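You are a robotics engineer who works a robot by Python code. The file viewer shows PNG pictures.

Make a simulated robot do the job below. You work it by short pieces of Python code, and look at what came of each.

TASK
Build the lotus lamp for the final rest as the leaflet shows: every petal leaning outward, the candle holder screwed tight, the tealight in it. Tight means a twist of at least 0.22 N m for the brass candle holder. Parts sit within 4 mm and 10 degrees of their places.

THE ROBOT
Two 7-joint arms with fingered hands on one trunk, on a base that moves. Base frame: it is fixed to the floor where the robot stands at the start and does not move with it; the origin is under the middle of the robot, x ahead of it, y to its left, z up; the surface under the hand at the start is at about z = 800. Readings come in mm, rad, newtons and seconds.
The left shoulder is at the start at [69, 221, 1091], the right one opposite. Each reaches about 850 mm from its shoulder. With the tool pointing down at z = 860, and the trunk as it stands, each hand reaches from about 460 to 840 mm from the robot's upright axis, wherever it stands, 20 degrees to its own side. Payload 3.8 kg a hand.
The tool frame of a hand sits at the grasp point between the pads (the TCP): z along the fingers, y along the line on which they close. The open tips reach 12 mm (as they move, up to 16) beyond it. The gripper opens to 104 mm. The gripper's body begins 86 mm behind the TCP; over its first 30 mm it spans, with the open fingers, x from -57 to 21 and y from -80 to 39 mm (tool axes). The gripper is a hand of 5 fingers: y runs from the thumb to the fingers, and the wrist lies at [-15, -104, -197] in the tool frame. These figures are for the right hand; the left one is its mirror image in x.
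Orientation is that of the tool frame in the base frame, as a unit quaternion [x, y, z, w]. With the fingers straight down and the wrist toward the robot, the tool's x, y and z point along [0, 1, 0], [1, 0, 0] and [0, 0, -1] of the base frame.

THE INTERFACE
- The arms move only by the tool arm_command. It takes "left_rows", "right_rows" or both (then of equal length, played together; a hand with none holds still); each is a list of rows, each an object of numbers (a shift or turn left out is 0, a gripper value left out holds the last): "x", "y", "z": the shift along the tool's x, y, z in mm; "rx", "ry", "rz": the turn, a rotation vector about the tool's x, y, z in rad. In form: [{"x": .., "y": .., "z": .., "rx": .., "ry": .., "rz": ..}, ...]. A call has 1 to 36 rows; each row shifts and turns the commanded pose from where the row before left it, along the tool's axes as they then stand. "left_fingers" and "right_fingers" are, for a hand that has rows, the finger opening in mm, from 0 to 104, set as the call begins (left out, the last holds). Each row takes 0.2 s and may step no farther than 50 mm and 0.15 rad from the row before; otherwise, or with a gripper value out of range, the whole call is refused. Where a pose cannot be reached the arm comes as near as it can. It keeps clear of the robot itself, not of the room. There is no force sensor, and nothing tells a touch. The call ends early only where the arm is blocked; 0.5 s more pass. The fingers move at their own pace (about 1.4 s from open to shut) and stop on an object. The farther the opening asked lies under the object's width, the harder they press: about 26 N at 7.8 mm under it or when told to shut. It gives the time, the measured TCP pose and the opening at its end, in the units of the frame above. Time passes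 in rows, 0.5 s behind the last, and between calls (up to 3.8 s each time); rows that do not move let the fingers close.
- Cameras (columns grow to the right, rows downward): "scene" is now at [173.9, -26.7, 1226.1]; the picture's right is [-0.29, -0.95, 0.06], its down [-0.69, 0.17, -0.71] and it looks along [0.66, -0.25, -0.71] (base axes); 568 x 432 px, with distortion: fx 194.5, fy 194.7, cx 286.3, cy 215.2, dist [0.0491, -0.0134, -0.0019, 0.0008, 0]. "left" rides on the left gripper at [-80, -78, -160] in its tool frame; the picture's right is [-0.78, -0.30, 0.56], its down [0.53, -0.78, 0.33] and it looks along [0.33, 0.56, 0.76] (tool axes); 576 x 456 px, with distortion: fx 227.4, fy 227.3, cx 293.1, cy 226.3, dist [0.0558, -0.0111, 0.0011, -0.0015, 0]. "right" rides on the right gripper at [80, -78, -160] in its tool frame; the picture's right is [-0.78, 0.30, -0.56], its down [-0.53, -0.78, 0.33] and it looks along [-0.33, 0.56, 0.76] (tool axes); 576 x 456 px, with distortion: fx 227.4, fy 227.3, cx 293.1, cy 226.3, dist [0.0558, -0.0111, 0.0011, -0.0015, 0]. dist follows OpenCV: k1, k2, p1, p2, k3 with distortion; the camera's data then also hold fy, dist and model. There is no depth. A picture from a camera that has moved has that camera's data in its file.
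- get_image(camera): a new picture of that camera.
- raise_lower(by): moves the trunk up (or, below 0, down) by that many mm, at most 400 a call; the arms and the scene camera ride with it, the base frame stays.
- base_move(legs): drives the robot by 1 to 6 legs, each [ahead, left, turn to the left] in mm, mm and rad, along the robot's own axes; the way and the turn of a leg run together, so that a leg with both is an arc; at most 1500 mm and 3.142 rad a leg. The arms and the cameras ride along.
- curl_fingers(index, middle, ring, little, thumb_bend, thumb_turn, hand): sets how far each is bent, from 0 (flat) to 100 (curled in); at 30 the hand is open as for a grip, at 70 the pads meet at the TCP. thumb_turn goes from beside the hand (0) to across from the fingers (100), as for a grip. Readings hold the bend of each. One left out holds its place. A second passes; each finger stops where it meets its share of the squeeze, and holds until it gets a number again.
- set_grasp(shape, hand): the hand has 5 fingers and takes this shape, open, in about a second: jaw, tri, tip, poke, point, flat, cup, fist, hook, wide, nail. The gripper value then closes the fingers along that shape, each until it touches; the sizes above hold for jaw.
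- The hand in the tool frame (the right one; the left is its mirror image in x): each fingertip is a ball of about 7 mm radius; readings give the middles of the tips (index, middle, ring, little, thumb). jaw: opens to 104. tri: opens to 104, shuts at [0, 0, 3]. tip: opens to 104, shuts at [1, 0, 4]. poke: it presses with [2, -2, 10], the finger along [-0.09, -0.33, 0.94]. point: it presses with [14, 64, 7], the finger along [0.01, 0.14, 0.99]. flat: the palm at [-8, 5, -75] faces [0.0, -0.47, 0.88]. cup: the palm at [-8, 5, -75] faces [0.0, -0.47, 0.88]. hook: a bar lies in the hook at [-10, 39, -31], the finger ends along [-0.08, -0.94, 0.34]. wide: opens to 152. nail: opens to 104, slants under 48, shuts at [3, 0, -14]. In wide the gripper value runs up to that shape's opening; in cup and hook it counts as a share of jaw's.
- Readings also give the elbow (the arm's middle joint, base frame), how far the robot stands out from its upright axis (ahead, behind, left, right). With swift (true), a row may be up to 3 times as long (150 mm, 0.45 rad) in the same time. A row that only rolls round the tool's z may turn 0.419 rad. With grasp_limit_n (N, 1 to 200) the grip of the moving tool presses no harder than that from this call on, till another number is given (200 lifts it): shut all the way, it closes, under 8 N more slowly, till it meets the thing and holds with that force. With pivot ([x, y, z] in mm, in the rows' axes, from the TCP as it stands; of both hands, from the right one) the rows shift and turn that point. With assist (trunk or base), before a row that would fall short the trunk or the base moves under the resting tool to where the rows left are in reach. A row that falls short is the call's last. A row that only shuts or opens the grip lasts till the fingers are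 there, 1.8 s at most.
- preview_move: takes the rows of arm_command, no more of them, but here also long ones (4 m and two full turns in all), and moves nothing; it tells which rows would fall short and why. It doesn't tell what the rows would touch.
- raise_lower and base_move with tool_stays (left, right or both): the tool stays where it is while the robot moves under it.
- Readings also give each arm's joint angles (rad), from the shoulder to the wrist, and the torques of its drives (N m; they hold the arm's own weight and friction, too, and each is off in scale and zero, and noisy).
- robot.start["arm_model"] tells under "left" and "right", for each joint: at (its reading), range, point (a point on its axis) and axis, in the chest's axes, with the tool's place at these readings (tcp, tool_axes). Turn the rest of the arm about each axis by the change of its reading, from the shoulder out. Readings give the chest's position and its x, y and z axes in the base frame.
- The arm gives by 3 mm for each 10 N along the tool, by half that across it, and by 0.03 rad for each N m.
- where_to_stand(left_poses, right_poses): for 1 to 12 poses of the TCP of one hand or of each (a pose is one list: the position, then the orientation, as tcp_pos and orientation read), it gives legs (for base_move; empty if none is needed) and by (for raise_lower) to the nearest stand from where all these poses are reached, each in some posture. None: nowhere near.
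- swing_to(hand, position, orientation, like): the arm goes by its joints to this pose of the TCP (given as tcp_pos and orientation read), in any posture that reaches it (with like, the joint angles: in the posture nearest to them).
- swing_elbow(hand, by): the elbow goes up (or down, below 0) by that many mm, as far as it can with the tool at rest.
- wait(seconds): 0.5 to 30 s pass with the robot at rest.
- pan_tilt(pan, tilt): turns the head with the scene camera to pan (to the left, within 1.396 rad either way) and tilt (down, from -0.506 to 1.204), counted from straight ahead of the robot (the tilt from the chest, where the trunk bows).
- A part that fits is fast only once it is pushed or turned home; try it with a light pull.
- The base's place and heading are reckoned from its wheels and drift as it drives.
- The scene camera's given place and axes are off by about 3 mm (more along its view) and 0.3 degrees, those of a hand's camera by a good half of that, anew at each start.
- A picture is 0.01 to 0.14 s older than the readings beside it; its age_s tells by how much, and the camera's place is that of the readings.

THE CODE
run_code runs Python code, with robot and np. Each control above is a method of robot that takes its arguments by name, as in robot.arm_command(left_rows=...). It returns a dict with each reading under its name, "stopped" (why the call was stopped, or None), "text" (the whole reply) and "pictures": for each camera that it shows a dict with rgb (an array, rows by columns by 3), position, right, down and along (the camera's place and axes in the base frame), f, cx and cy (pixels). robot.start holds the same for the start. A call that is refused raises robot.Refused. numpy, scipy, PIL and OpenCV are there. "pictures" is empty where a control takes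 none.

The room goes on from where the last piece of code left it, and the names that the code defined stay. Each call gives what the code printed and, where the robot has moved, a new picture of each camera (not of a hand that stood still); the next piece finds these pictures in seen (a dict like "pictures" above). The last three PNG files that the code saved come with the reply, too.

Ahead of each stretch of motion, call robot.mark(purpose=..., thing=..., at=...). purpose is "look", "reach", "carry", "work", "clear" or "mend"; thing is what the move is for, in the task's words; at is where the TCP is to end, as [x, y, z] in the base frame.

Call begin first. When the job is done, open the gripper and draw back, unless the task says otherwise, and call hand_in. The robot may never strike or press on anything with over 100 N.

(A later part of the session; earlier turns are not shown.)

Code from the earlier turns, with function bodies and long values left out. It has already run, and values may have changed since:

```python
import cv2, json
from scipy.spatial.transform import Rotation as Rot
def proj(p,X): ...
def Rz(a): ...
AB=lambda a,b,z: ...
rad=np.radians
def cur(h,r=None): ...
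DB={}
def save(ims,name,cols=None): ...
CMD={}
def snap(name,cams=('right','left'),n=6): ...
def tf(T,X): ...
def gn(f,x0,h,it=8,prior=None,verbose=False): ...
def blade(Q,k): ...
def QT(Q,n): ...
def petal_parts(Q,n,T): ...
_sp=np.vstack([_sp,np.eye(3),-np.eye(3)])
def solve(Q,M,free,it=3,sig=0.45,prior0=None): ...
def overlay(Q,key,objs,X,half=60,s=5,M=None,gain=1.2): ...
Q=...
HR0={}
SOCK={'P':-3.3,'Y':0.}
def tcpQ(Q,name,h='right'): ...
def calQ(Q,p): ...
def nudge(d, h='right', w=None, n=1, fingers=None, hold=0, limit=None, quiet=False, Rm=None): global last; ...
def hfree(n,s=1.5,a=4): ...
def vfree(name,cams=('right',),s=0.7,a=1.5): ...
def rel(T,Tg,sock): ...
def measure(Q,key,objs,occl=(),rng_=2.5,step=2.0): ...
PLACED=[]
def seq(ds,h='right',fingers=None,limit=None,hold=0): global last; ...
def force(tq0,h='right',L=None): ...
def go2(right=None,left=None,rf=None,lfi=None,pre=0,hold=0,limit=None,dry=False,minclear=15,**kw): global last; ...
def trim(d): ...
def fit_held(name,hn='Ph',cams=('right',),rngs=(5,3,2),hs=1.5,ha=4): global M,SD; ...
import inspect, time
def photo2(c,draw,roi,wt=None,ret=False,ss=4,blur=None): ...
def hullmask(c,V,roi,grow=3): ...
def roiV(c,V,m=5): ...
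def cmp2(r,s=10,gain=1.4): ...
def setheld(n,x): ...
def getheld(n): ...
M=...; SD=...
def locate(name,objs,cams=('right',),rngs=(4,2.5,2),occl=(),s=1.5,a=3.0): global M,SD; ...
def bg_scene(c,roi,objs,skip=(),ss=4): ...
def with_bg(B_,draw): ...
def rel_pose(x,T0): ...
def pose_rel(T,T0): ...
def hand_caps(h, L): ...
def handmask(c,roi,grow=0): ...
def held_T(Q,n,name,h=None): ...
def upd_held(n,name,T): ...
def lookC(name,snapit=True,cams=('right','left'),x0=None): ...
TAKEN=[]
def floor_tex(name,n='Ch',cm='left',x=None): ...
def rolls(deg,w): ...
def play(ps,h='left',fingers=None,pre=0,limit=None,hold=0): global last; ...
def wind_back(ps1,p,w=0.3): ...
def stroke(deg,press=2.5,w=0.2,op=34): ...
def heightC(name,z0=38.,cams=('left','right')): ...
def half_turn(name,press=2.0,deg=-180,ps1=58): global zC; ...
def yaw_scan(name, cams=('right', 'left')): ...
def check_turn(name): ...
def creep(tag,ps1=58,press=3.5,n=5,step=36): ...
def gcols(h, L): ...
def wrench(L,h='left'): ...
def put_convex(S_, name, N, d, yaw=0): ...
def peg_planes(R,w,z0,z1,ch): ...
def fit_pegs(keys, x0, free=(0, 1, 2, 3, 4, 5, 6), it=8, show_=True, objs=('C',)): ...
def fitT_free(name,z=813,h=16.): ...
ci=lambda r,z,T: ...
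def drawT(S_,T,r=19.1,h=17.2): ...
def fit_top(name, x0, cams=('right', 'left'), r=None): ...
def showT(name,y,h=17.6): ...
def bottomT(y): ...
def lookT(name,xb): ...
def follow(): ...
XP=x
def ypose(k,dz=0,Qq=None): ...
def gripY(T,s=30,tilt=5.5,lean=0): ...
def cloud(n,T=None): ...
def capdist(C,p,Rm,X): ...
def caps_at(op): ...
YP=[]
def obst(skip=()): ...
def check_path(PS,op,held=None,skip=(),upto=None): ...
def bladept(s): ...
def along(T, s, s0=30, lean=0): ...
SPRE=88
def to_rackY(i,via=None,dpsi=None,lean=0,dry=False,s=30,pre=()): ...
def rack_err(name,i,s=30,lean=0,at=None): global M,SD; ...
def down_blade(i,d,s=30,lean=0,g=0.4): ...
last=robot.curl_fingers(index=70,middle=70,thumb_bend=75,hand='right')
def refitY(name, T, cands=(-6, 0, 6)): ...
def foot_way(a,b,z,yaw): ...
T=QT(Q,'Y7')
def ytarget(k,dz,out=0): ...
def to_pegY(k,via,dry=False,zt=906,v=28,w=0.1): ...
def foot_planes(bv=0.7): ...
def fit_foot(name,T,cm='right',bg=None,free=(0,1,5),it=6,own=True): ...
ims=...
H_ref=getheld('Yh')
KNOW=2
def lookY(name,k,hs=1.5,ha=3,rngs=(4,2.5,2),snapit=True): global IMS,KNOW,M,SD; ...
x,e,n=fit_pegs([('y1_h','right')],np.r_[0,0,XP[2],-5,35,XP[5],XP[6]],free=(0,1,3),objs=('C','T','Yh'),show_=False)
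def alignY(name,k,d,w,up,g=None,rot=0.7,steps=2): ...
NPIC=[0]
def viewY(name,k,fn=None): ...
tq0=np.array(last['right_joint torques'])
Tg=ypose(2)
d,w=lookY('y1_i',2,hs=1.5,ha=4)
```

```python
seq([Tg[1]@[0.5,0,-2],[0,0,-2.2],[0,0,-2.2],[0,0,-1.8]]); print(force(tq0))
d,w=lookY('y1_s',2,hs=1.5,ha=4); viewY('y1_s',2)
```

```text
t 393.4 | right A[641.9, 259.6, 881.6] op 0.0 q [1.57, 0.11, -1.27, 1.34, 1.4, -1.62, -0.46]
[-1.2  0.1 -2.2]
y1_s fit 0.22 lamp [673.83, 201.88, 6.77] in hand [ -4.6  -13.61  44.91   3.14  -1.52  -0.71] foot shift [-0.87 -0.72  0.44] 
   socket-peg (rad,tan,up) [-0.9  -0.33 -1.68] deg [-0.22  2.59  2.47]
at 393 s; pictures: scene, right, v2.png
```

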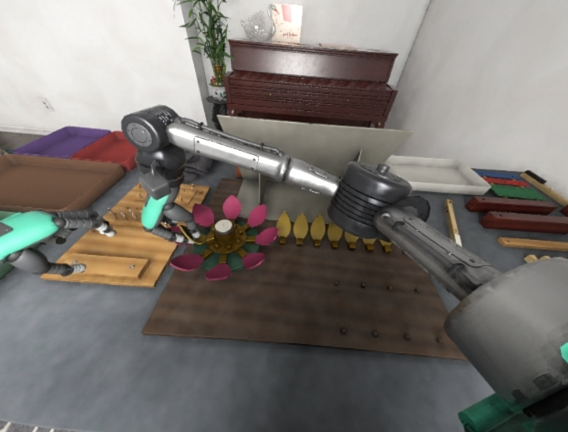

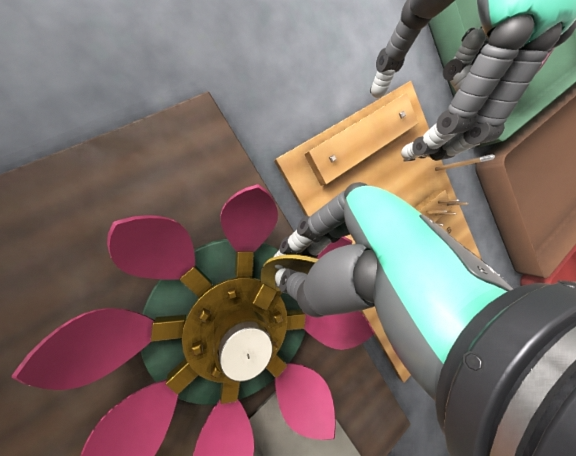

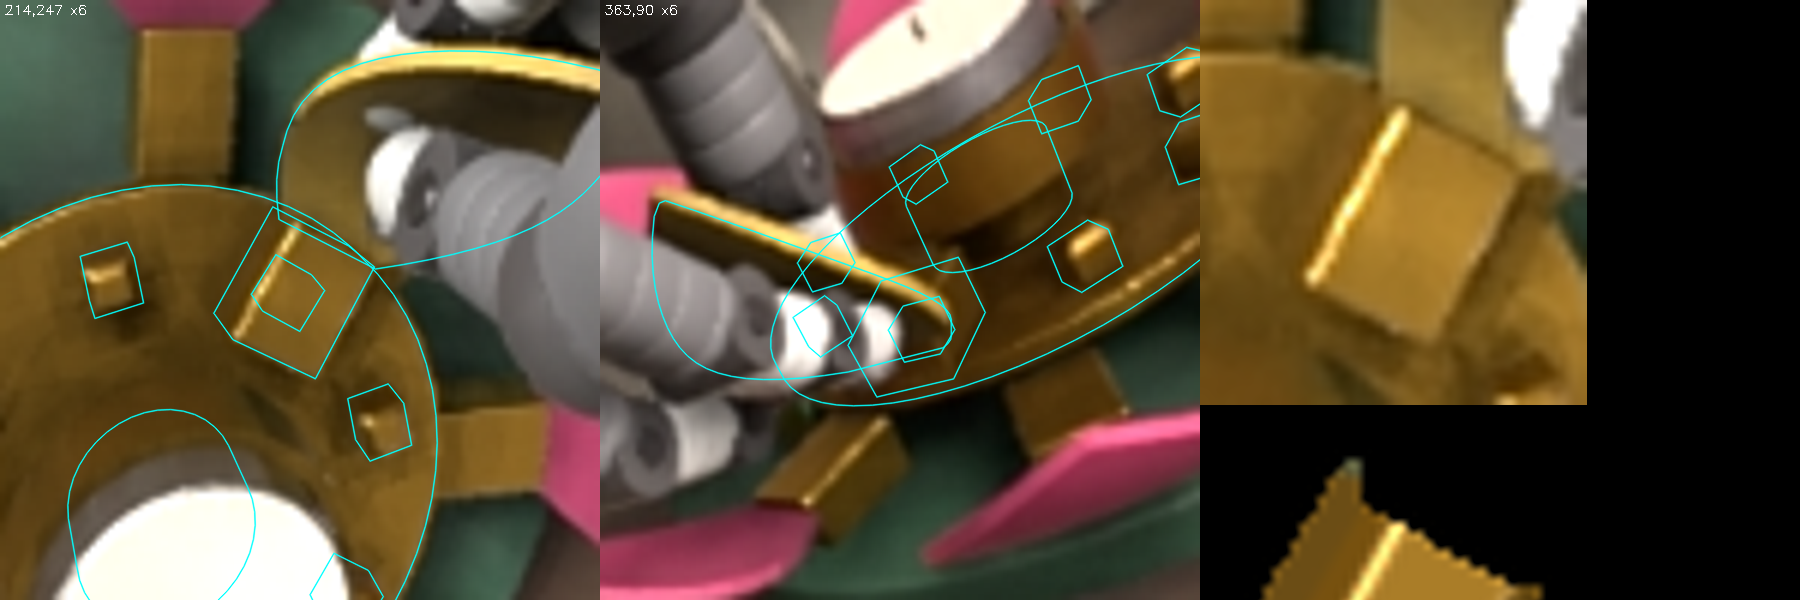

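```python
def seatY(n,k):
    for a in('dx','dy','dz','rx','ry','rz'): Q.setdefault(n+'.'+a,0.)
    def T(Qq,k=k,n=n):
        p,Rm=ypose(k,0,Qq); s=np.array([SOCK['Y'],0,0]); Wm=Rot.from_rotvec(rad([Qq[n+'.rx'],Qq[n+'.ry'],Qq[n+'.rz']])).as_matrix()
        return p+Rm@(s-Wm@s+[Qq[n+'.dx'],Qq[n+'.dy'],Qq[n+'.dz']]),Rm@Wm
    Q[n+'.T']=T
    if n not in YP: YP.append(n)
def off_blade(k,lean=0):
    T=ypose(k); W=[along(T,u,30,lean) for u in(50,70,SPRE)]; p0,R0=CMD['right']; base=(p0-along(T,30,30,lean)[0])*[1,1,0]
    robot.mark(purpose="clear",thing="yellow petal",at=W[-1][0].tolist()); seatY(f'Ys{k}',k)
    nudge([0,0,1.0],fingers=22); W=[(p+base*u,Rm) for (p,Rm),u in zip(W,(.7,.4,.2))]
    go2(W,v=26,w=0.12,minclear=8)
def check_seated(name,ks,cams=('right','left')):
    global M,SD
    snap(name,cams); F=vfree(name,cams,1.5,3.0); F.update({'B.a':.3,'B.b':.3,'B.yaw':.2}); Q0=dict(Q)
    for k in ks: F.update({f'Ys{k}.'+a:s for a,s in dict(dx=.5,dy=.5,dz=2,rx=3,ry=3,rz=3).items()})
    for rg in (4,2.5,2):
        M=sum([measure(Q,(name,c),['B']+PLACED+YP,['Ds','C','T'],rng_=rg,step=1.5) for c in cams],[]); e,SD=solve(Q,M,F,prior0={q:(Q0[q] if q[0]=='B' else 0) for q in F if q[0]!='v'})
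    follow()
    for k in ks: print('   seated',k,[round(Q[f'Ys{k}.'+a],2) for a in('dx','dy','dz','rx','ry','rz')],'sd z %.2f'%SD[f'Ys{k}.dz'],'fit %.2f'%e,'lamp',[round(Q[q],2) for q in('B.a','B.b','B.yaw')])
    NPIC[0]+=1; X=tf(ypose(ks[-1]),[12,0,22]); save([overlay(Q,(name,'right'),YP,X,55,7),overlay(Q,(name,'left'),YP,X,48,8,gain=1.7)],'v%d.png'%(NPIC[0]%20))
off_blade(2); check_seated('y1_z',[2])
```

```text
t 395.1 | right A[644.3, 259.1, 882.1] op 20.7 q [1.57, 0.11, -1.27, 1.34, 1.4, -1.62, -0.46]
rows 4 clear leaflet/other hand (104, 77) 
t 396.3 | right A[636.8, 276.3, 939.9] op 20.7 q [1.59, 0.17, -1.14, 1.41, 1.49, -1.55, -0.44]
   err right [-2.1 -1.7  0.9]
   seated 2 [-0.14, 0.15, -4.18, 1.75, -1.14, 2.92] sd z 0.43 fit 0.26 lamp [673.87, 201.85, 6.8]
at 396 s; pictures: scene, right, v3.png
```

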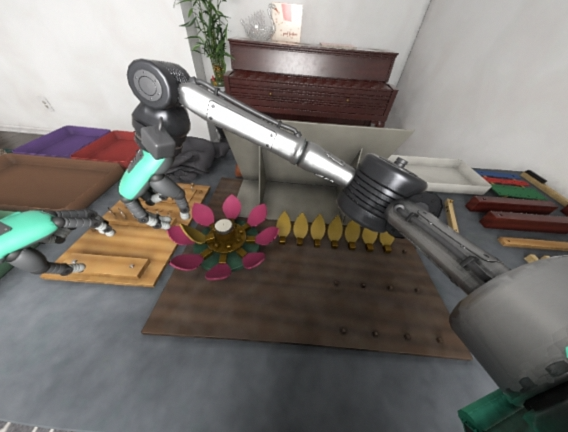

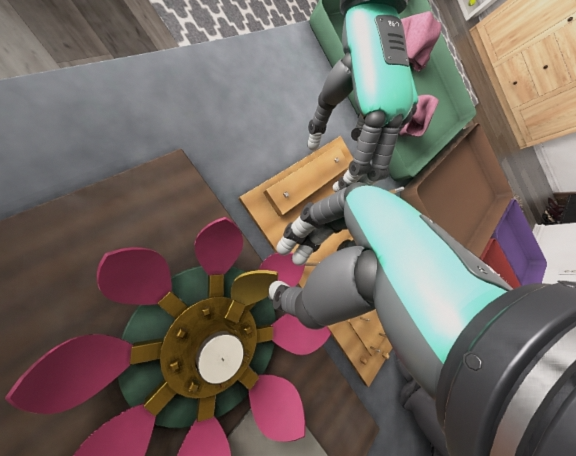

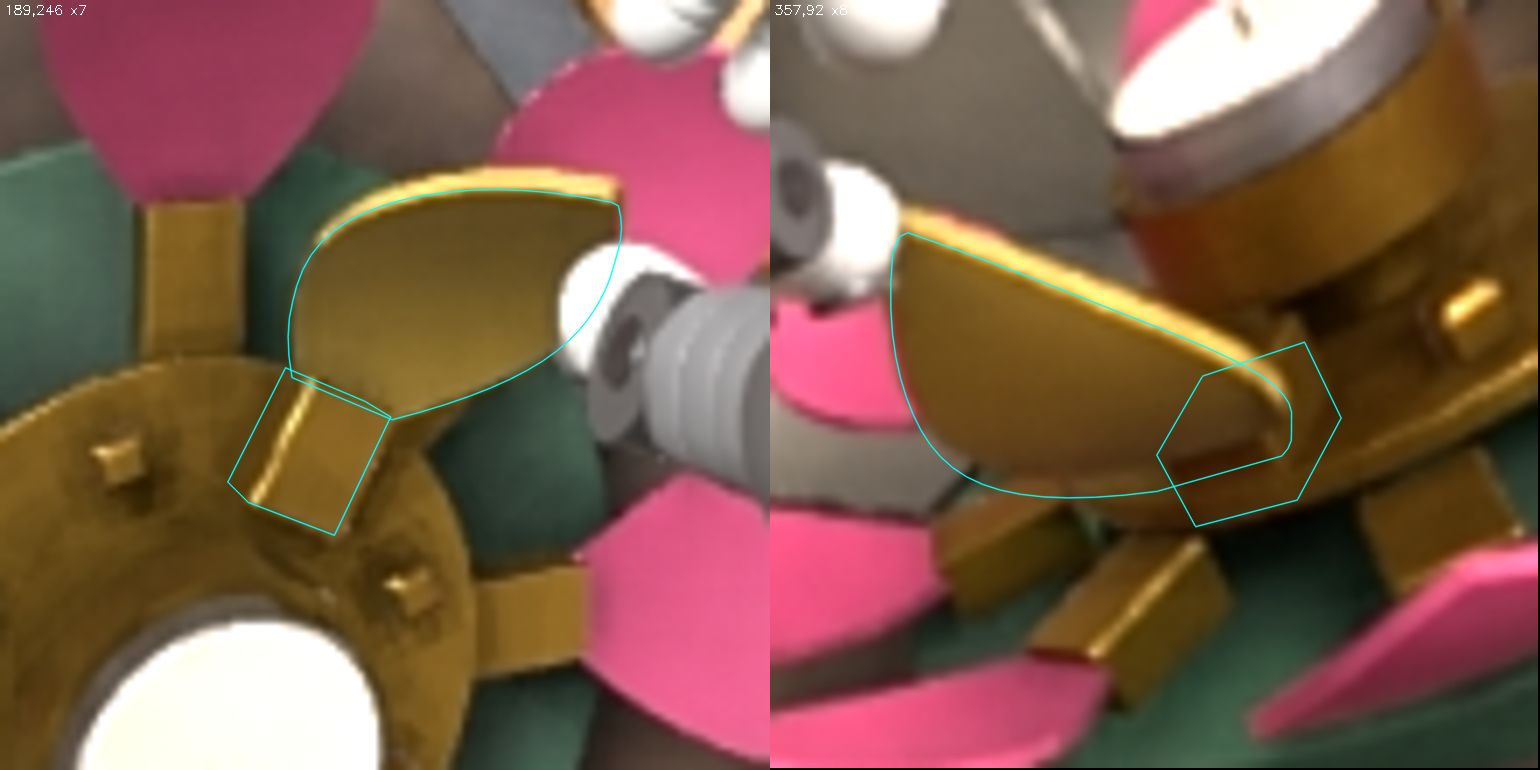

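```python
def petal_polys():
    V=blade(Q,'Y.'); oL,oR,iL,iR=V[:21],V[21:42][::-1],V[42:63],V[63:][::-1]; F=[]
    for j in range(20):
        b=str(j//4); e=str(j//5)
        F+=[('yi'+b,np.array([iL[j],iR[j],iR[j+1],iL[j+1]])),('yo'+b,np.array([oL[j],oL[j+1],oR[j+1],oR[j]])),('yl'+e,np.array([oL[j],iL[j],iL[j+1],oL[j+1]])),('yr'+e,np.array([oR[j],oR[j+1],iR[j+1],iR[j]]))]
    from scipy.spatial import HalfspaceIntersection
    N,dd=foot_planes(); P=HalfspaceIntersection(np.c_[N,-dd],np.array([0,0,6.])).intersections
    for k in range(len(N)):
        n=N[k]/np.linalg.norm(N[k]); X=np.unique(P[np.abs(P@N[k]-dd[k])<1e-6].round(6),axis=0); c_=X.mean(0); u=(X[0]-c_)/np.linalg.norm(X[0]-c_); F.append(('yf%d'%k,X[np.argsort(np.arctan2((X-c_)@np.cross(n,u),(X-c_)@u))]))
    return F
YF=petal_polys(); YV=np.vstack([V for g,V in YF]); YI=np.r_[0,np.cumsum([len(V) for g,V in YF])]
YNRM=np.array([np.cross(V[2]-V[0],V[-1]-V[1]) if len(V)==4 else np.cross(V[1]-V[0],V[2]-V[1]) for g,V in YF]); YCEN=np.array([V.mean(0) for g,V in YF])
print(YNRM[0].round(1),YNRM[1].round(1),YNRM[2].round(1),YNRM[3].round(1))
def drawY(S_,T,c,roi,ss=4):
    W,Hh=(roi[2]-roi[0])*ss,(roi[3]-roi[1])*ss; lab=S_.lab.reshape(Hh,W).astype(np.int32); o=(np.array(c['position'])-T[0])@T[1]; uv=np.round(((proj(c,tf(T,YV))-[roi[0],roi[1]]+.5)*ss-.5)*16).astype(np.int32)
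    vis=np.nonzero(((o-YCEN)*YNRM).sum(1)>0)[0]; key=np.linalg.norm(YCEN[vis]-o,axis=1)+np.where(vis>=80,np.where(o[0]>9,1e3,-1e3) if o[2]<1e9 else 0,0)
    for j in vis[np.argsort(-key)]: cv2.fillPoly(lab,[uv[YI[j]:YI[j+1]]],S_.ids.setdefault(YF[j][0],len(S_.ids)+1),cv2.LINE_8,4)
    S_.lab=lab.ravel()
def greyfing(c,roi,grow=1):
    x0,y0,x1,y1=roi; I=c['avg'][y0:y1,x0:x1]; mx=I.max(-1); sat=(mx-I.min(-1))/(mx+8); m=((sat<.3)&(handmask(c,roi,5)==0)).astype(np.uint8)
    return 1.-cv2.dilate(m,cv2.getStructuringElement(cv2.MORPH_ELLIPSE,(2*grow+1,2*grow+1)))
def fitY(name,T,cams=('right','left'),sd=(2,2,2,4,4,4),bg=None,k=None,it=7,x0=None,wl=.7,rounds=1):
    x=np.zeros(6) if x0 is None else np.array(x0,float); bg=['B','Ds','C','T']+PLACED+[n for n in YP if n!=f'Ys{k}'] if bg is None else bg
    for rd in range(rounds):
        P=[]; T1=rel_pose(x,T); Pp=petal_parts(Q,'Yx',T1)
        for cm in cams:
            c=calQ(Q,DB[name,cm]); roi=roiV(c,tf(T1,YV),6); wt=np.maximum(hullmask(c,Pp['Yxf'][0],roi,3),hullmask(c,Pp['Yxb'][0],roi,3)); B_=bg_scene(c,roi,bg,skip=('Bs','Bt','Dsp%s'%k),ss=3); W,Hh=roi[2]-roi[0],roi[3]-roi[1]
            o=np.array(c['position']); Xc=tf(T1,cloud('Yx',(np.zeros(3),np.eye(3)))); uv=proj(c,Xc)-[roi[0],roi[1]]; gx,gy=np.meshgrid(np.arange(W),np.arange(Hh)); from scipy.spatial import cKDTree
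            dep=np.linalg.norm(Xc-o,axis=1)[cKDTree(uv).query(np.c_[gx.ravel(),gy.ravel()])[1]].reshape(Hh,W); front=(B_.t.reshape(Hh*3,W*3)[1::3,1::3]<dep-14).astype(np.uint8)
            wt=wt*(1-cv2.dilate(front,np.ones((3,3),np.uint8)))*greyfing(c,roi,1 if cm=='right' else 2)
            L=c['last']; p_,R_=tcpQ(Q,name,'right') if (name,'right') in DB else cur('right',L)
            for a,b,r in hand_caps('right',L):
                if np.linalg.norm(p_+R_@(a+b)/2-o)<np.linalg.norm(tf(T1,bladept(30)[0])-o)-2: wt=wt*(1-hullmask(c,p_+np.vstack([a+(r-1)*_sp,b+(r-1)*_sp])@R_.T,roi,0))
            if wt.sum()>60: P.append((c,roi,wt*(wl if cm!='right' else 1),B_))
        one=lambda x,p,ret=False:photo2(p[0],with_bg(p[3],lambda S_:drawY(S_,rel_pose(x,T),p[0],p[1],3)),p[1],p[2],ret,3)
        soft=lambda r:r/np.sqrt(1+np.abs(r)/12)
        x,e=gn(lambda x:np.concatenate([soft(one(x,p)) for p in P]+[25*x/np.array(sd)]),x,[.3,.3,.35,.7,.7,1.],it=it)
    return x,e,sum([cmp2(one(x,p,True),max(2,400//max(p[1][2]-p[1][0],p[1][3]-p[1][1])),1.5) for p in P],[])
def pic(ims,cols=None): NPIC[0]+=1; save(ims,'v%d.png'%(NPIC[0]%20),cols)
t0=time.time(); locate('y1_z',['B']+PLACED,('right','left'),occl=['Ds','C','T']+YP)
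x,e,ims=fitY('y1_z',ypose(2),k=2,rounds=2); print(x.round(2),e,time.time()-t0); pic(ims)
for cm in('right','left'): print(cm,fitY('y1_z',ypose(2),k=2,cams=(cm,),sd=(.5,.5,2,3,3,3))[0].round(2))
```

```text
[-102.1    0.   108.5] [ 104.5    0.  -111.1] [-10.4  19.6  -9.9] [-10.4 -19.6  -9.9]
[ 0.18  0.58  0.29 -0.3   0.21  2.85] 3.255853629337849 6.383399248123169
right [-0.45  0.35 -0.98  0.19  1.13  2.84]
left [0. 0. 0. 0. 0. 0.]
at 396 s; pictures: v4.png
```

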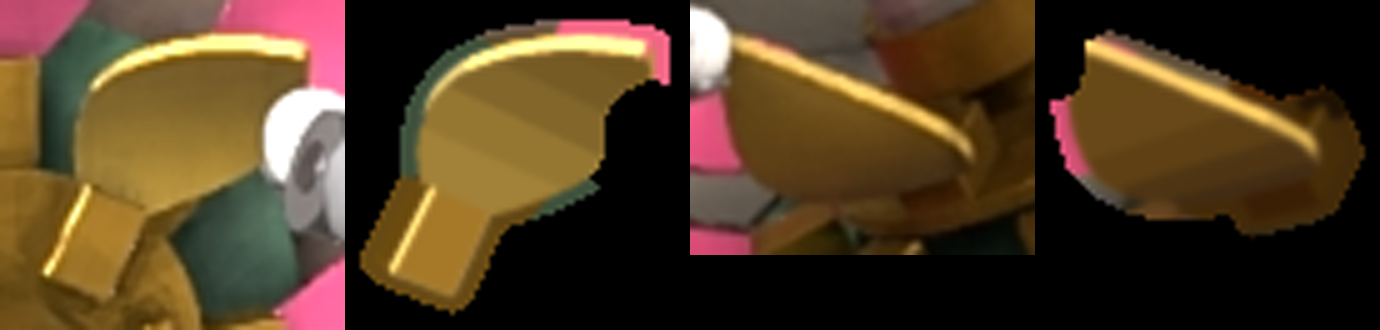

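```python
def set_seated(k,x):
    for a,v in zip(('dx','dy','dz','rx','ry','rz'),x): Q[f'Ys{k}.'+a]=float(v)
set_seated(2,x)
def lamp_view(name,cams=('right','left'),occl=(),sb=.3):
    global M,SD
    F=vfree(name,cams,1.5,3.0); F.update({'B.a':sb,'B.b':sb,'B.yaw':sb*.7}); Q0=dict(Q)
    for rg in (4,2.5,2):
        M=sum([measure(Q,(name,c),['B']+PLACED,['Ds','C','T']+YP+list(occl),rng_=rg,step=2) for c in cams],[]); e,SD=solve(Q,M,F,prior0={q:Q0[q] for q in F if q[0]=='B'})
    follow(); return e
def lookY(name,k,snapit=True,sd=(1.5,1.5,1,3,3,3),cams=('right','left')):
    global IMS
    if snapit: snap(name,('right','left'))
    e0=lamp_view(name,occl=['Yh']); T=held_T(Q,'Yh',name); x,e,IMS=fitY(name,T,cams=cams,sd=sd,k=k,rounds=2,it=5); Tn=rel_pose(x,T); upd_held('Yh',name,Tn); d,w=rel(Tn,ypose(k),SOCK['Y'])
    print(name,'fit %.2f %.1f'%(e0,e),'lamp',[round(Q[q],2) for q in('B.a','B.b','B.yaw')],'in hand',getheld('Yh').round(2),'\n   socket-peg (rad,tan,up)',d.round(2),'deg',w.round(2)); return d,w
def check_seated(name,k):
    snap(name,('right','left')); e0=lamp_view(name); x,e,ims=fitY(name,ypose(k),k=k,sd=(.7,.7,2,3,3,3),rounds=2,it=5); set_seated(k,x)
    print('   seated',k,x.round(2),'fit %.2f %.1f'%(e0,e),'lamp',[round(Q[q],2) for q in('B.a','B.b','B.yaw')]); return x,ims
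YP.remove('Ys2'); setheld('Yh',H_ref); ims=[]
for nm in('y1_h','y1_h2','y1_i','y1_s'): lookY(nm,2,False); ims+=IMS
YP.append('Ys2'); pic(ims,4)
```

```text
y1_h fit 0.23 2.7 lamp [673.9, 201.84, 6.84] in hand [ -2.83 -11.88  43.63  -0.22  -0.65   0.54] 
   socket-peg (rad,tan,up) [ 3.47  0.12 12.31] deg [ 0.05 -0.66  0.93]
y1_h2 fit 0.24 2.5 lamp [673.91, 201.8, 6.83] in hand [ -2.83 -11.88  43.63  -0.22  -0.65   0.54] 
   socket-peg (rad,tan,up) [ 0.94 -0.78 12.44] deg [ 0.07 -0.77  0.88]
y1_i fit 0.24 2.7 lamp [673.9, 201.75, 6.83] in hand [-3.540e+00 -1.214e+01  4.312e+01  3.500e-01 -1.460e+00 -2.000e-02] 
   socket-peg (rad,tan,up) [0.08 0.39 7.51] deg [-0.47 -0.25  1.81]
y1_s fit 0.24 2.8 lamp [673.89, 201.71, 6.81] in hand [ -3.82 -13.12  42.46   1.94  -1.68  -0.61] 
   socket-peg (rad,tan,up) [0.6  0.44 0.29] deg [-0.4   1.38  2.43]
at 396 s; pictures: v5.png
```

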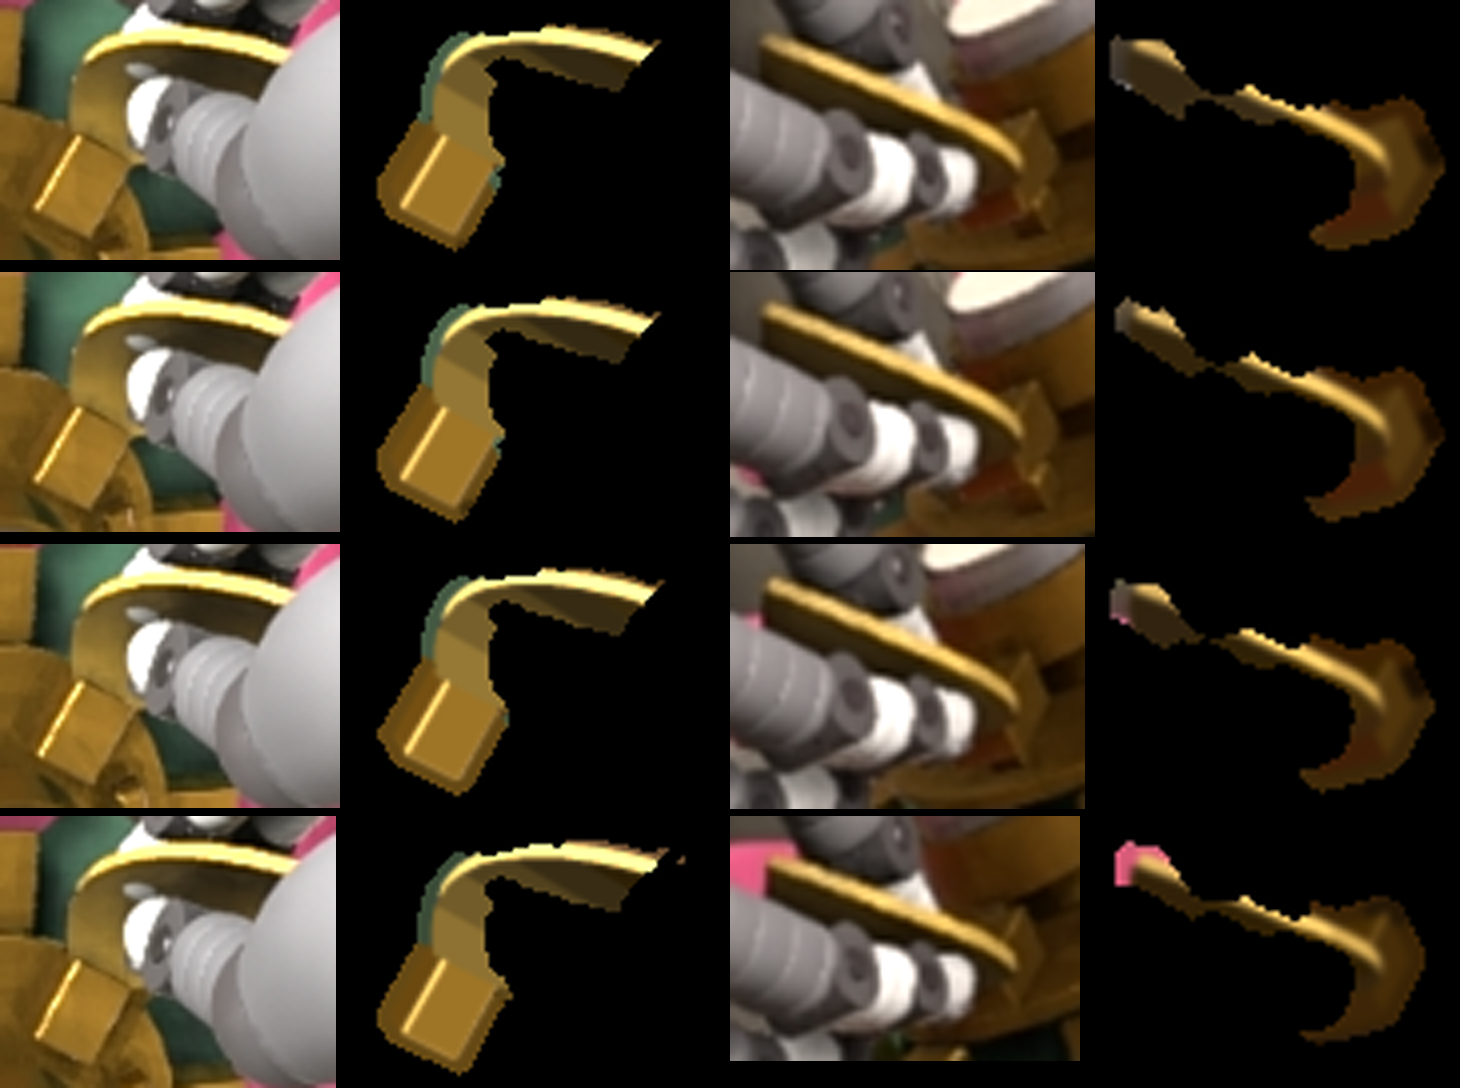

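```python
def pickY(tag,i,lean=0,s=30):
    d,w=rack_err(tag+'_a',i,s=s,lean=lean,at=SPRE); down_blade(i,d,s=s,lean=lean)
    name=tag+'_b'; d,w=rack_err(name,i,s=s,lean=lean); t,Rm=tcpQ(Q,name); dt=Rm.T@d-[0,0.3,0]
    if abs(dt[1])>1.9 or abs(dt[0])>3 or abs(dt[2])>4:
        nudge(Rm@dt*0.7,quiet=True); name=tag+'_b2'; d,w=rack_err(name,i,s=s,lean=lean); t,Rm=tcpQ(Q,name)
    T=QT(Q,f'Y{i}'); HR0['Yh']=Rm.T@T[1]; setheld('Yh',np.r_[Rm.T@(T[0]-t),0,0,0])
    nudge([0,0,0],fingers=1.5,limit=200); print('   tips',last['right_fingertips'][0],last['right_fingertips'][1],last['right_fingertips'][4]); return T
def liftY(tag,i,k,T,h=(2.5,4,5,6,4)):
    robot.mark(purpose="carry",thing="yellow petal",at=ytarget(k,0)[0].tolist())
    seq([[0,0,z] for z in h]); print('   tips',last['right_fingertips'][0],last['right_fingertips'][1],last['right_fingertips'][4]); TAKEN.append(f'Y{i}')
    name=tag+'_u'; snap(name,('right',)); fit_held(name,'Yh',hs=2,ha=6,rngs=(6,4,3,2)); T1=held_T(Q,'Yh',name)
    x,e,ims=fitY(name,T1,cams=('right',),sd=(1,1,.7,2,2,2),bg=[],it=5); upd_held('Yh',name,rel_pose(x,T1)); print('   in hand',getheld('Yh').round(2),'fit %.1f'%e,'over rack',pose_rel(held_T(Q,'Yh',name),T).round(1)); pic(ims)
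    if e>6 or np.abs(getheld('Yh')[3:]).max()>9: raise RuntimeError('check the hold')
to_rackY(6,via=[(AB(640,235,955),.12),(AB(655,80,950),.55),(AB(700,-120,932),.95)])
T=pickY('y2',6); liftY('y2',6,1,T)
```

```text
rows 17 clear leaflet/other hand (49, 94) 
   hand to things 10.0
rows 17 clear leaflet/other hand (49, 94) 
t 400.1 | right A[753.5, -212.1, 902.9] op 22.7 q [1.23, 1.74, -0.99, 2.13, 1.37, -1.27, 0.8]
   err right [-0.2 -2.  -0.3]
y2_a fit 0.32 target in tool [ 1.48 -0.42 -1.82] turn [ 0.2 -0.1 -0.1]
rows 5 clear leaflet/other hand (35, 522) 
t 401.6 | right A[734.6, -210.4, 849.1] op 22.7 q [1.16, 1.63, -1.03, 2.01, 1.45, -1.35, 0.75]
   err right [-1.7 -0.4  0. ]
y2_b fit 0.41 target in tool [-0.17  2.59 -0.68] turn [ 0.3 -0.2  0.4]
y2_b2 fit 0.35 target in tool [-0.23  0.55 -0.01] turn [ 0.4 -0.2  0.5]
t 403.5 | right A[737.2, -210.8, 849.2] op 0.6 q [1.16, 1.62, -1.03, 2.0, 1.44, -1.35, 0.74]
   tips [9.0, 5.8, 4.8] [-10.2, 5.9, 4.6] [-0.1, -7.1, 2.0]
t 405.2 | right A[737.5, -211.0, 869.0] op 0.6 q [1.18, 1.62, -0.99, 2.0, 1.47, -1.41, 0.74]
   tips [3.9, 6.7, 3.2] [-10.2, 3.2, 2.9] [-0.1, -7.1, 2.0]
   in hand [0.04, -12.55, 45.68, 2.6, 0.63, 10.57] fit 0.23 78
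   in hand [ -0.24 -11.45  46.03  -1.5    0.15  11.27] fit 3.4 over rack [  1.2  -1.3  20.2  -5.1  -1.3 -10.3]
Traceback (most recent call last):
  File "code195", line 15, in <module>
    T=pickY('y2',6); liftY('y2',6,1,T)
                     ~~~~~^^^^^^^^^^^^
  File "code195", line 13, in liftY
    if e>6 or np.abs(getheld('Yh')[3:]).max()>9: raise RuntimeError('check the hold')
                                                 ^^^^^^^^^^^^^^^^^^^^^^^^^^^^^^^^^^^^
RuntimeError: check the hold
at 405 s; pictures: scene, right, v6.png
```

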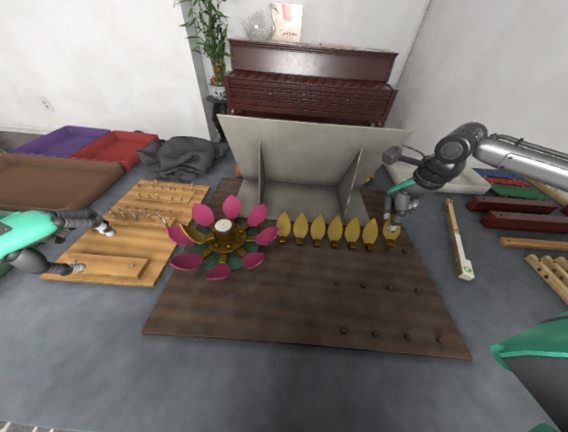

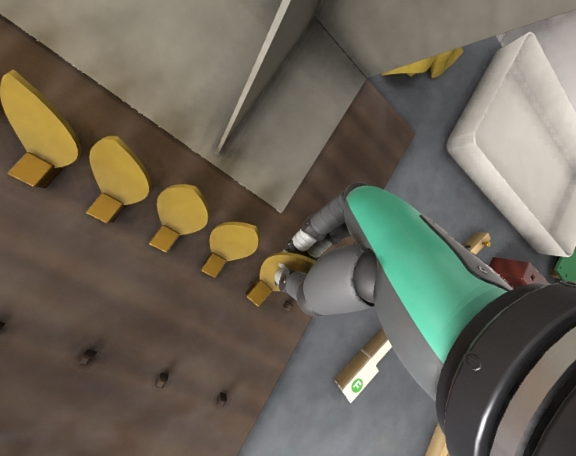

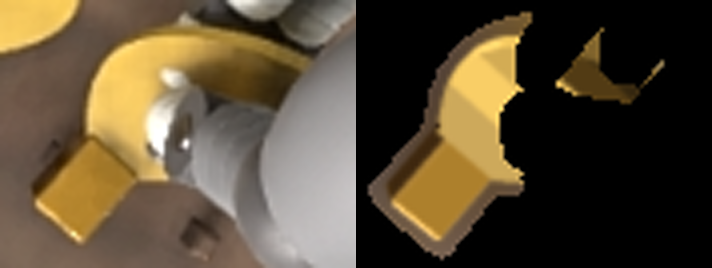

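```python
def tips(): return [last['right_fingertips'][j] for j in(0,1,4)]
def to_pegY(k,via,dry=False,zt=906,v=28,w=0.1,stop=None,minclear=15):
    z0=ypose(k)[0][2]; W=[foot_way(*u) for u in via]+[ytarget(k,zt-z0,3.5),ytarget(k,stop or 46,3.5)]
    PS=go2(W,dry=True,v=v,w=w); ck=check_path(PS,0,'Yh'); print('   hand, petal to things',ck)
    if dry: return
    if ck[0]<5 or ck[1]<3.5: raise RuntimeError('too near')
    go2(W,v=v,w=w,minclear=minclear); print('   tips',tips())
to_pegY(1,[(655,-195,840,5),(632,-60,850,25),(640,50,900,45),(668,170,906,62)])
d,w=lookY('y2_g',1,sd=(2,2,1,4,4,5)); pic(IMS)
```

```text
rows 22 clear leaflet/other hand (42, 137) 
   hand, petal to things (np.float64(6.2), np.float64(9.6))
rows 22 clear leaflet/other hand (42, 137) 
t 410.1 | right A[694.6, 267.9, 930.5] op 0.0 q [1.68, 0.04, -1.2, 1.04, 1.4, -1.67, -0.06]
   err right [-1.9 -1.5  0.3]
   tips [[6.1, 5.5, 3.0], [-10.2, 5.1, 4.4], [-1.4, -6.8, 2.8]]
y2_g fit 0.25 3.7 lamp [673.94, 201.65, 6.71] in hand [  0.28 -11.91  45.89   1.21   3.13   7.67] 
   socket-peg (rad,tan,up) [ 1.53  2.   46.45] deg [3.93 2.9  2.37]
at 410 s; pictures: scene, right, v7.png
```

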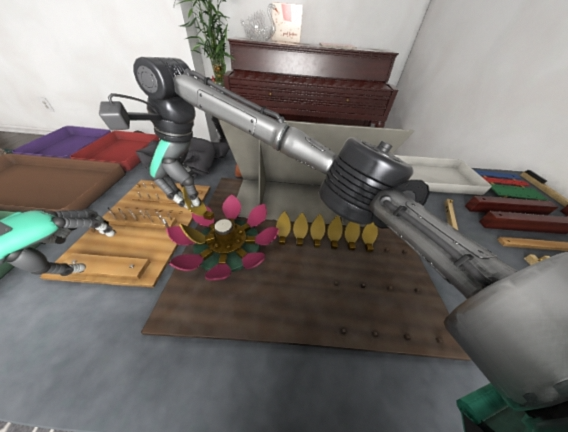

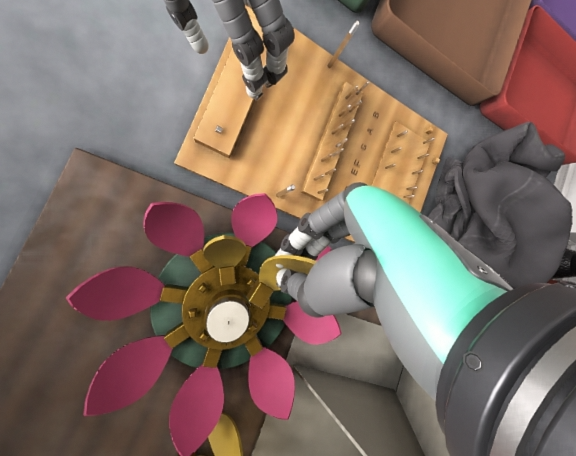

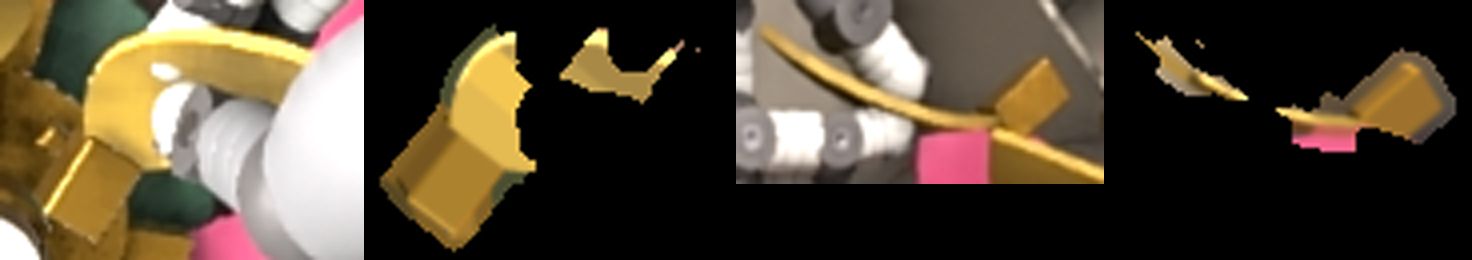

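```python
src=inspect.getsource(fitY).replace("for a,b,r in hand_caps('right',L):","for a,b,r in (hand_caps('right',L)[-7:] if cm=='right' else hand_caps('right',L)):"); exec(src); FITY_SRC=src
d,w=lookY('y2_g',1,False)
AIM=np.array([0.3,0.3,0])
def alignY(name,k,d,w,up,g=None,rot=0.7,steps=2):
    Tg=ypose(k); s=SOCK['Y']; T=held_T(Q,'Yh',name); t,Rm=tcpQ(Q,name); wv=-rot*(Tg[1]@rad(w)); s0=tf(T,[s,0,0]); dd=Tg[1]@(AIM+[0,0,up]-d); dd=trim(dd) if g is None else dd*[g,g,1]
    nudge(s0+dd+Rot.from_rotvec(wv).as_matrix()@(t-s0)-t,w=wv,n=steps,quiet=True)
alignY('y2_g',1,d,w,12.5,rot=0.9,steps=5); print(tips())
d,w=lookY('y2_h',1); pic(IMS)
```

```text
y2_g fit 0.25 4.0 lamp [673.99, 201.59, 6.69] in hand [-2.000e-02 -1.200e+01  4.591e+01  1.330e+00  2.720e+00  7.070e+00] 
   socket-peg (rad,tan,up) [ 1.5   1.7  46.48] deg [3.82 2.98 3.11]
[[6.1, 5.5, 3.0], [-8.3, 4.9, 4.4], [-1.4, -6.8, 2.8]]
y2_h fit 0.26 3.2 lamp [674.01, 201.53, 6.75] in hand [ -1.45 -12.08  45.34   0.54   0.18   2.04] 
   socket-peg (rad,tan,up) [ 1.86 -0.11 13.25] deg [ 0.38 -0.67  6.01]
at 411 s; pictures: scene, right, v8.png
```

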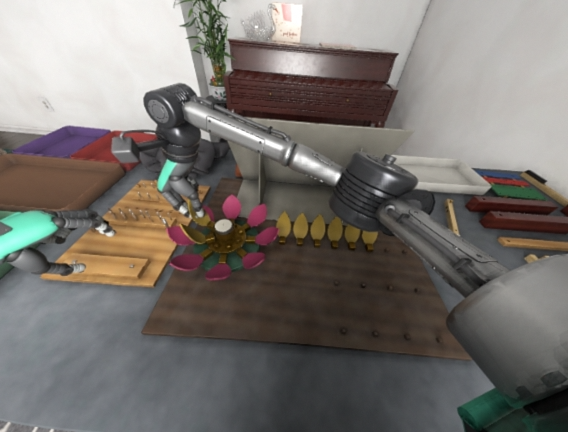

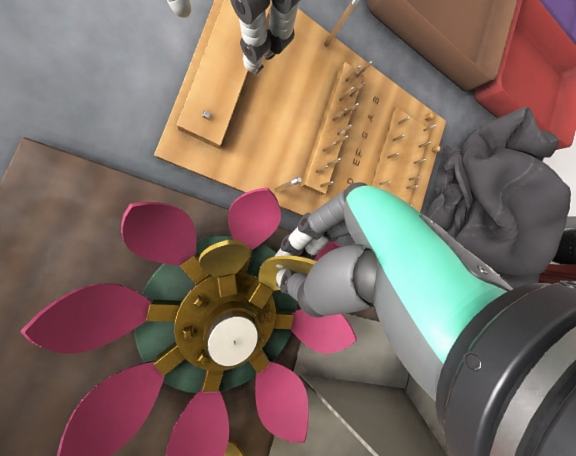

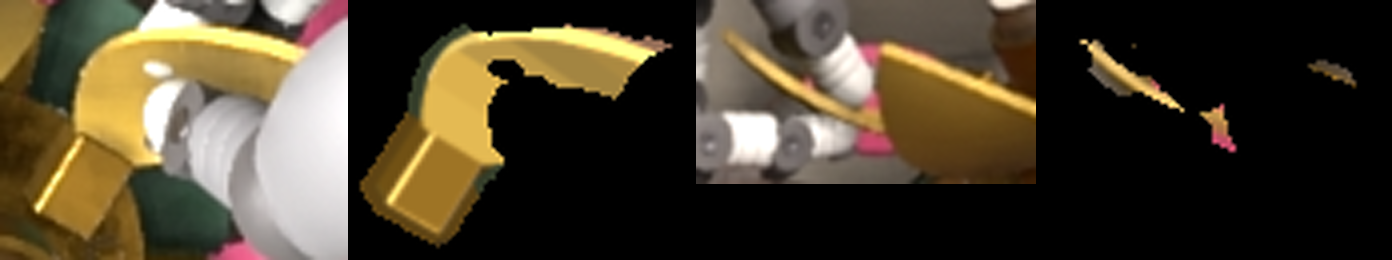

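```python
def insertY(tag,k,d,w,name):
    for it in range(4):
        off=np.hypot(*(d-AIM)[:2])
        if off<1.3 and abs(w[2])<3.2 and np.abs(w[:2]).max()<4.5 and d[2]<14.5: break
        alignY(name,k,d,w,11.3,rot=0.85 if np.abs(w).max()>2.5 else 0); name=f'{tag}_h{it+2}'; d,w=lookY(name,k)
    else: pic(IMS); raise RuntimeError('not lined up')
    Tg=ypose(k); robot.mark(purpose="work",thing="yellow petal",at=ytarget(k,0)[0].tolist()); tq0=np.array(last['right_joint torques']); dz=d[2]-4.8; e=AIM-d
    seq([Tg[1]@[0.7*e[0],0.7*e[1],-0.22*dz]]+[[0,0,-0.26*dz]]*3); print('   force',force(tq0))
    name=tag+'_i'; d,w=lookY(name,k); ims=list(IMS)
    if d[2]>7.0 or np.abs(w).max()>6: pic(IMS); return False,d,w,name
    finishY(tag,k,d,tq0,ims); return True,d,w,name
def finishY(tag,k,d,tq0,ims=[]):
    dz=d[2]+1.8; seq([[0,0,-dz/3]]*3); print('   force',force(tq0)); d,w=lookY(tag+'_s',k); pic(ims+IMS,4)
    if d[2]>1.3 or np.abs(w).max()>6.5: raise RuntimeError('not seated')
ok,d,w,name=insertY('y2',1,d,w,'y2_h')
```

```text
y2_h2 fit 0.26 3.3 lamp [674.05, 201.48, 6.8] in hand [ -1.45 -12.08  45.34   0.54   0.18   2.04] 
   socket-peg (rad,tan,up) [ 1.79 -0.55 10.86] deg [0.03 0.28 0.82]
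y2_h3 fit 0.26 3.2 lamp [674.08, 201.45, 6.77] in hand [ -1.45 -12.08  45.34   0.54   0.18   2.04] 
   socket-peg (rad,tan,up) [ 1.43  0.33 11.08] deg [-0.03  0.27  0.87]
t 413.9 | right A[694.3, 264.2, 891.1] op 0.0 q [1.62, 0.12, -1.27, 1.19, 1.31, -1.58, 0.13]
   force [-1.6 -1.9 -2.6]
y2_i fit 0.26 3.2 lamp [674.1, 201.43, 6.76] in hand [ -2.04 -13.15  44.04   1.82  -0.83   1.19] 
   socket-peg (rad,tan,up) [-0.02  0.51  8.12] deg [-0.61  1.48  2.08]
at 414 s; pictures: scene, right, v9.png
```

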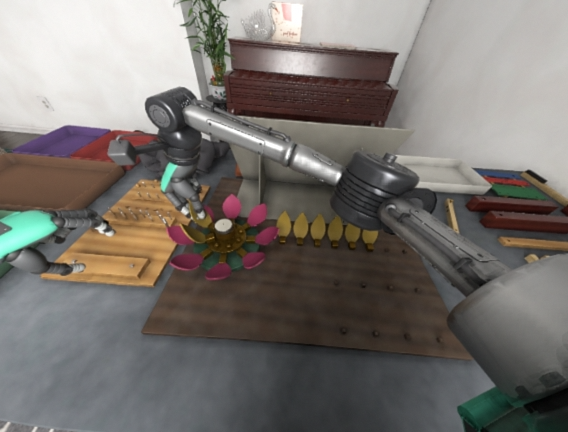

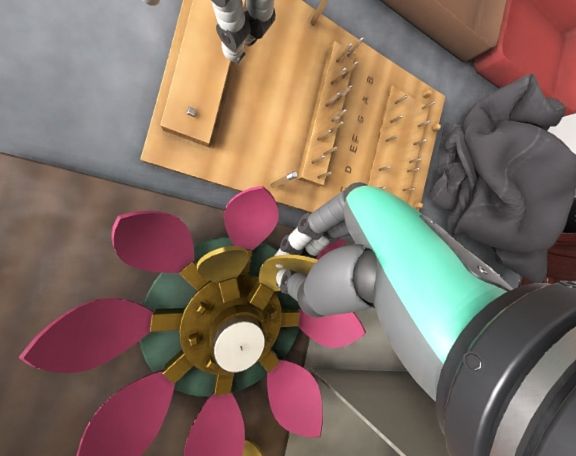

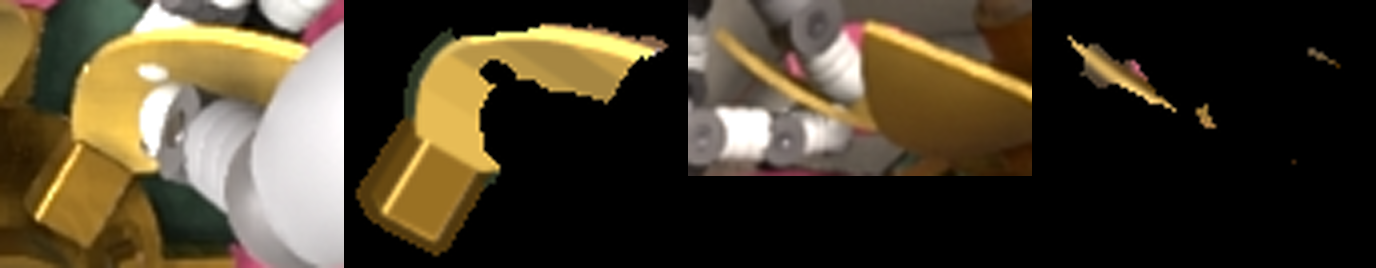

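```python
Tg=ypose(1); tq0=np.array(DB['y2_h3','right']['last']['right_joint torques'])
seq([Tg[1]@[0.7,-0.2,-1.2],[0,0,-1.6]]); print('   force',force(tq0))
d,w=lookY('y2_i2',1); pic(IMS)
```

```text
t 414.6 | right A[694.9, 266.3, 888.9] op 0.0 q [1.62, 0.11, -1.27, 1.19, 1.31, -1.57, 0.13]
   force [-1.9 -3.1 -4.7]
y2_i2 fit 0.26 3.4 lamp [674.08, 201.39, 6.8] in hand [ -2.44 -14.07  43.77   3.66  -1.01   0.58] 
   socket-peg (rad,tan,up) [0.54 0.22 7.33] deg [-0.56  3.26  2.76]
at 415 s; pictures: scene, v10.png
```

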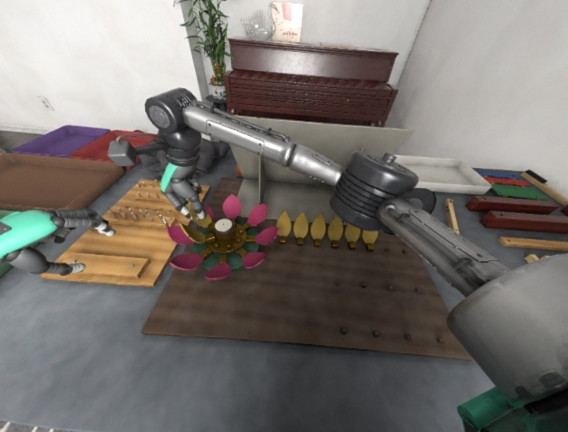

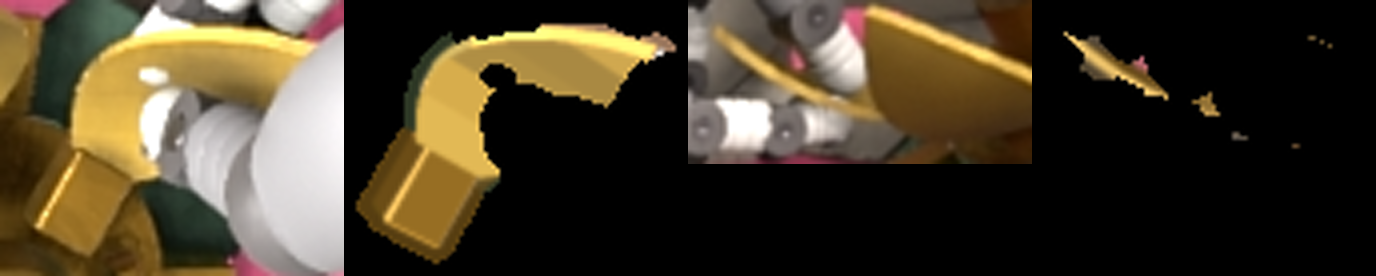

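```python
robot.mark(purpose="mend",thing="yellow petal",at=ytarget(1,0)[0].tolist())
seq([Tg[1]@[0,0,3.5],Tg[1]@[0.3,0,3.3]]); setheld('Yh',[-1.6,-12.2,45.2,0.7,0,1.8]); print(force(tq0))
d,w=lookY('y2_j',1); pic(IMS)
```

```text
t 415.5 | right A[696.8, 263.8, 893.3] op 0.0 q [1.62, 0.12, -1.27, 1.19, 1.32, -1.58, 0.13]
[ 0.   0.3 -0.1]
y2_j fit 0.26 3.2 lamp [674.12, 201.4, 6.78] in hand [ -1.94 -13.25  44.84   2.5   -0.32   0.94] 
   socket-peg (rad,tan,up) [-0.63 -0.89  9.28] deg [-0.01  2.21  2.08]
at 415 s; pictures: scene, right, v11.png
```

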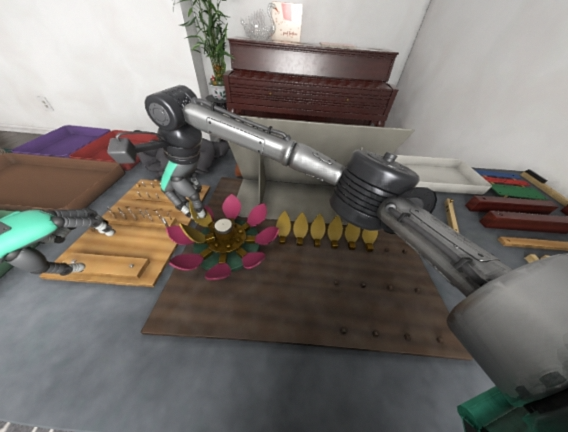

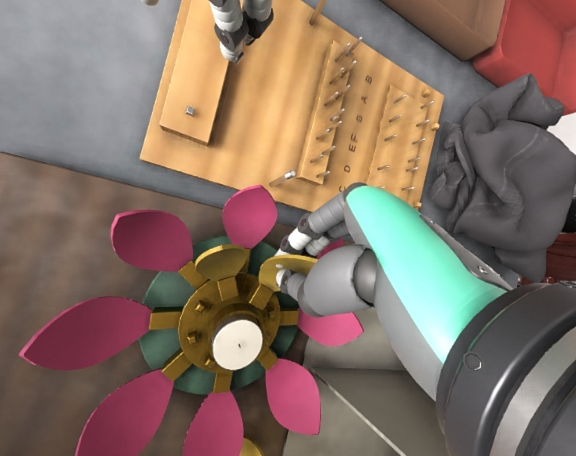

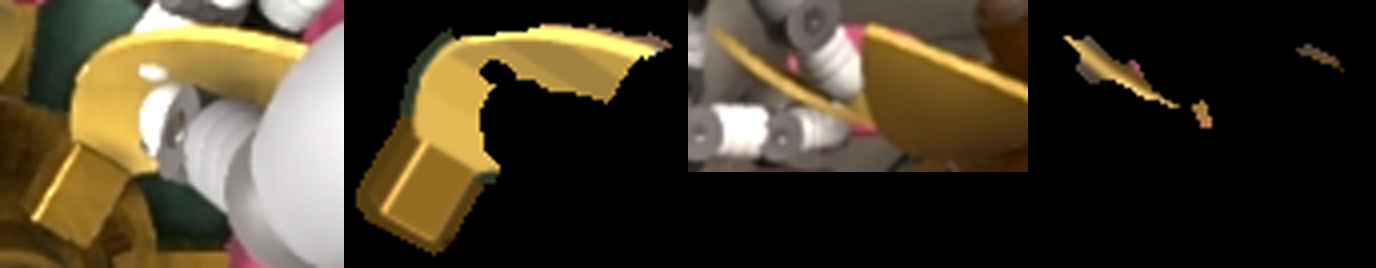

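```python
def pegcheck(names,k):
    x,e,n=fit_pegs([(nm,'right') for nm in names],np.r_[0,0,XP[2],Q['Ds.yaw'],35,XP[5],XP[6]],free=(0,1,3),objs=['C','T','Yh']+YP,show_=False,it=6)
    Z=Rz(rad(22.5+Q['Ds.yaw']+45*k)); print('pegs',x[[0,1,3]].round(2),n,'-> at peg k (rad,tan)',(Z.T@[x[0],x[1],0]+[0,rad(x[3]-Q['Ds.yaw'])*35,0])[:2].round(2))
pegcheck(['y2_j'],1); pegcheck(['y2_g'],1)
AIM=np.array([1.0,0.3,0]); alignY('y2_j',1,d,w,10.3,g=0.9,rot=0.9)
d,w=lookY('y2_j2',1); pic(IMS)
```

```text
pegs [-0.13 -0.23 -4.79] 3 -> at peg k (rad,tan) [-0.26  0.14]
pegs [-0.08  0.64 -4.19] 2 -> at peg k (rad,tan) [0.53 0.86]
y2_j2 fit 0.26 3.3 lamp [674.13, 201.35, 6.8] in hand [ -1.94 -13.25  44.84   2.5   -0.32   0.94] 
   socket-peg (rad,tan,up) [ 1.59  1.1  10.69] deg [-0.02  0.14  0.31]
at 416 s; pictures: scene, v12.png
```

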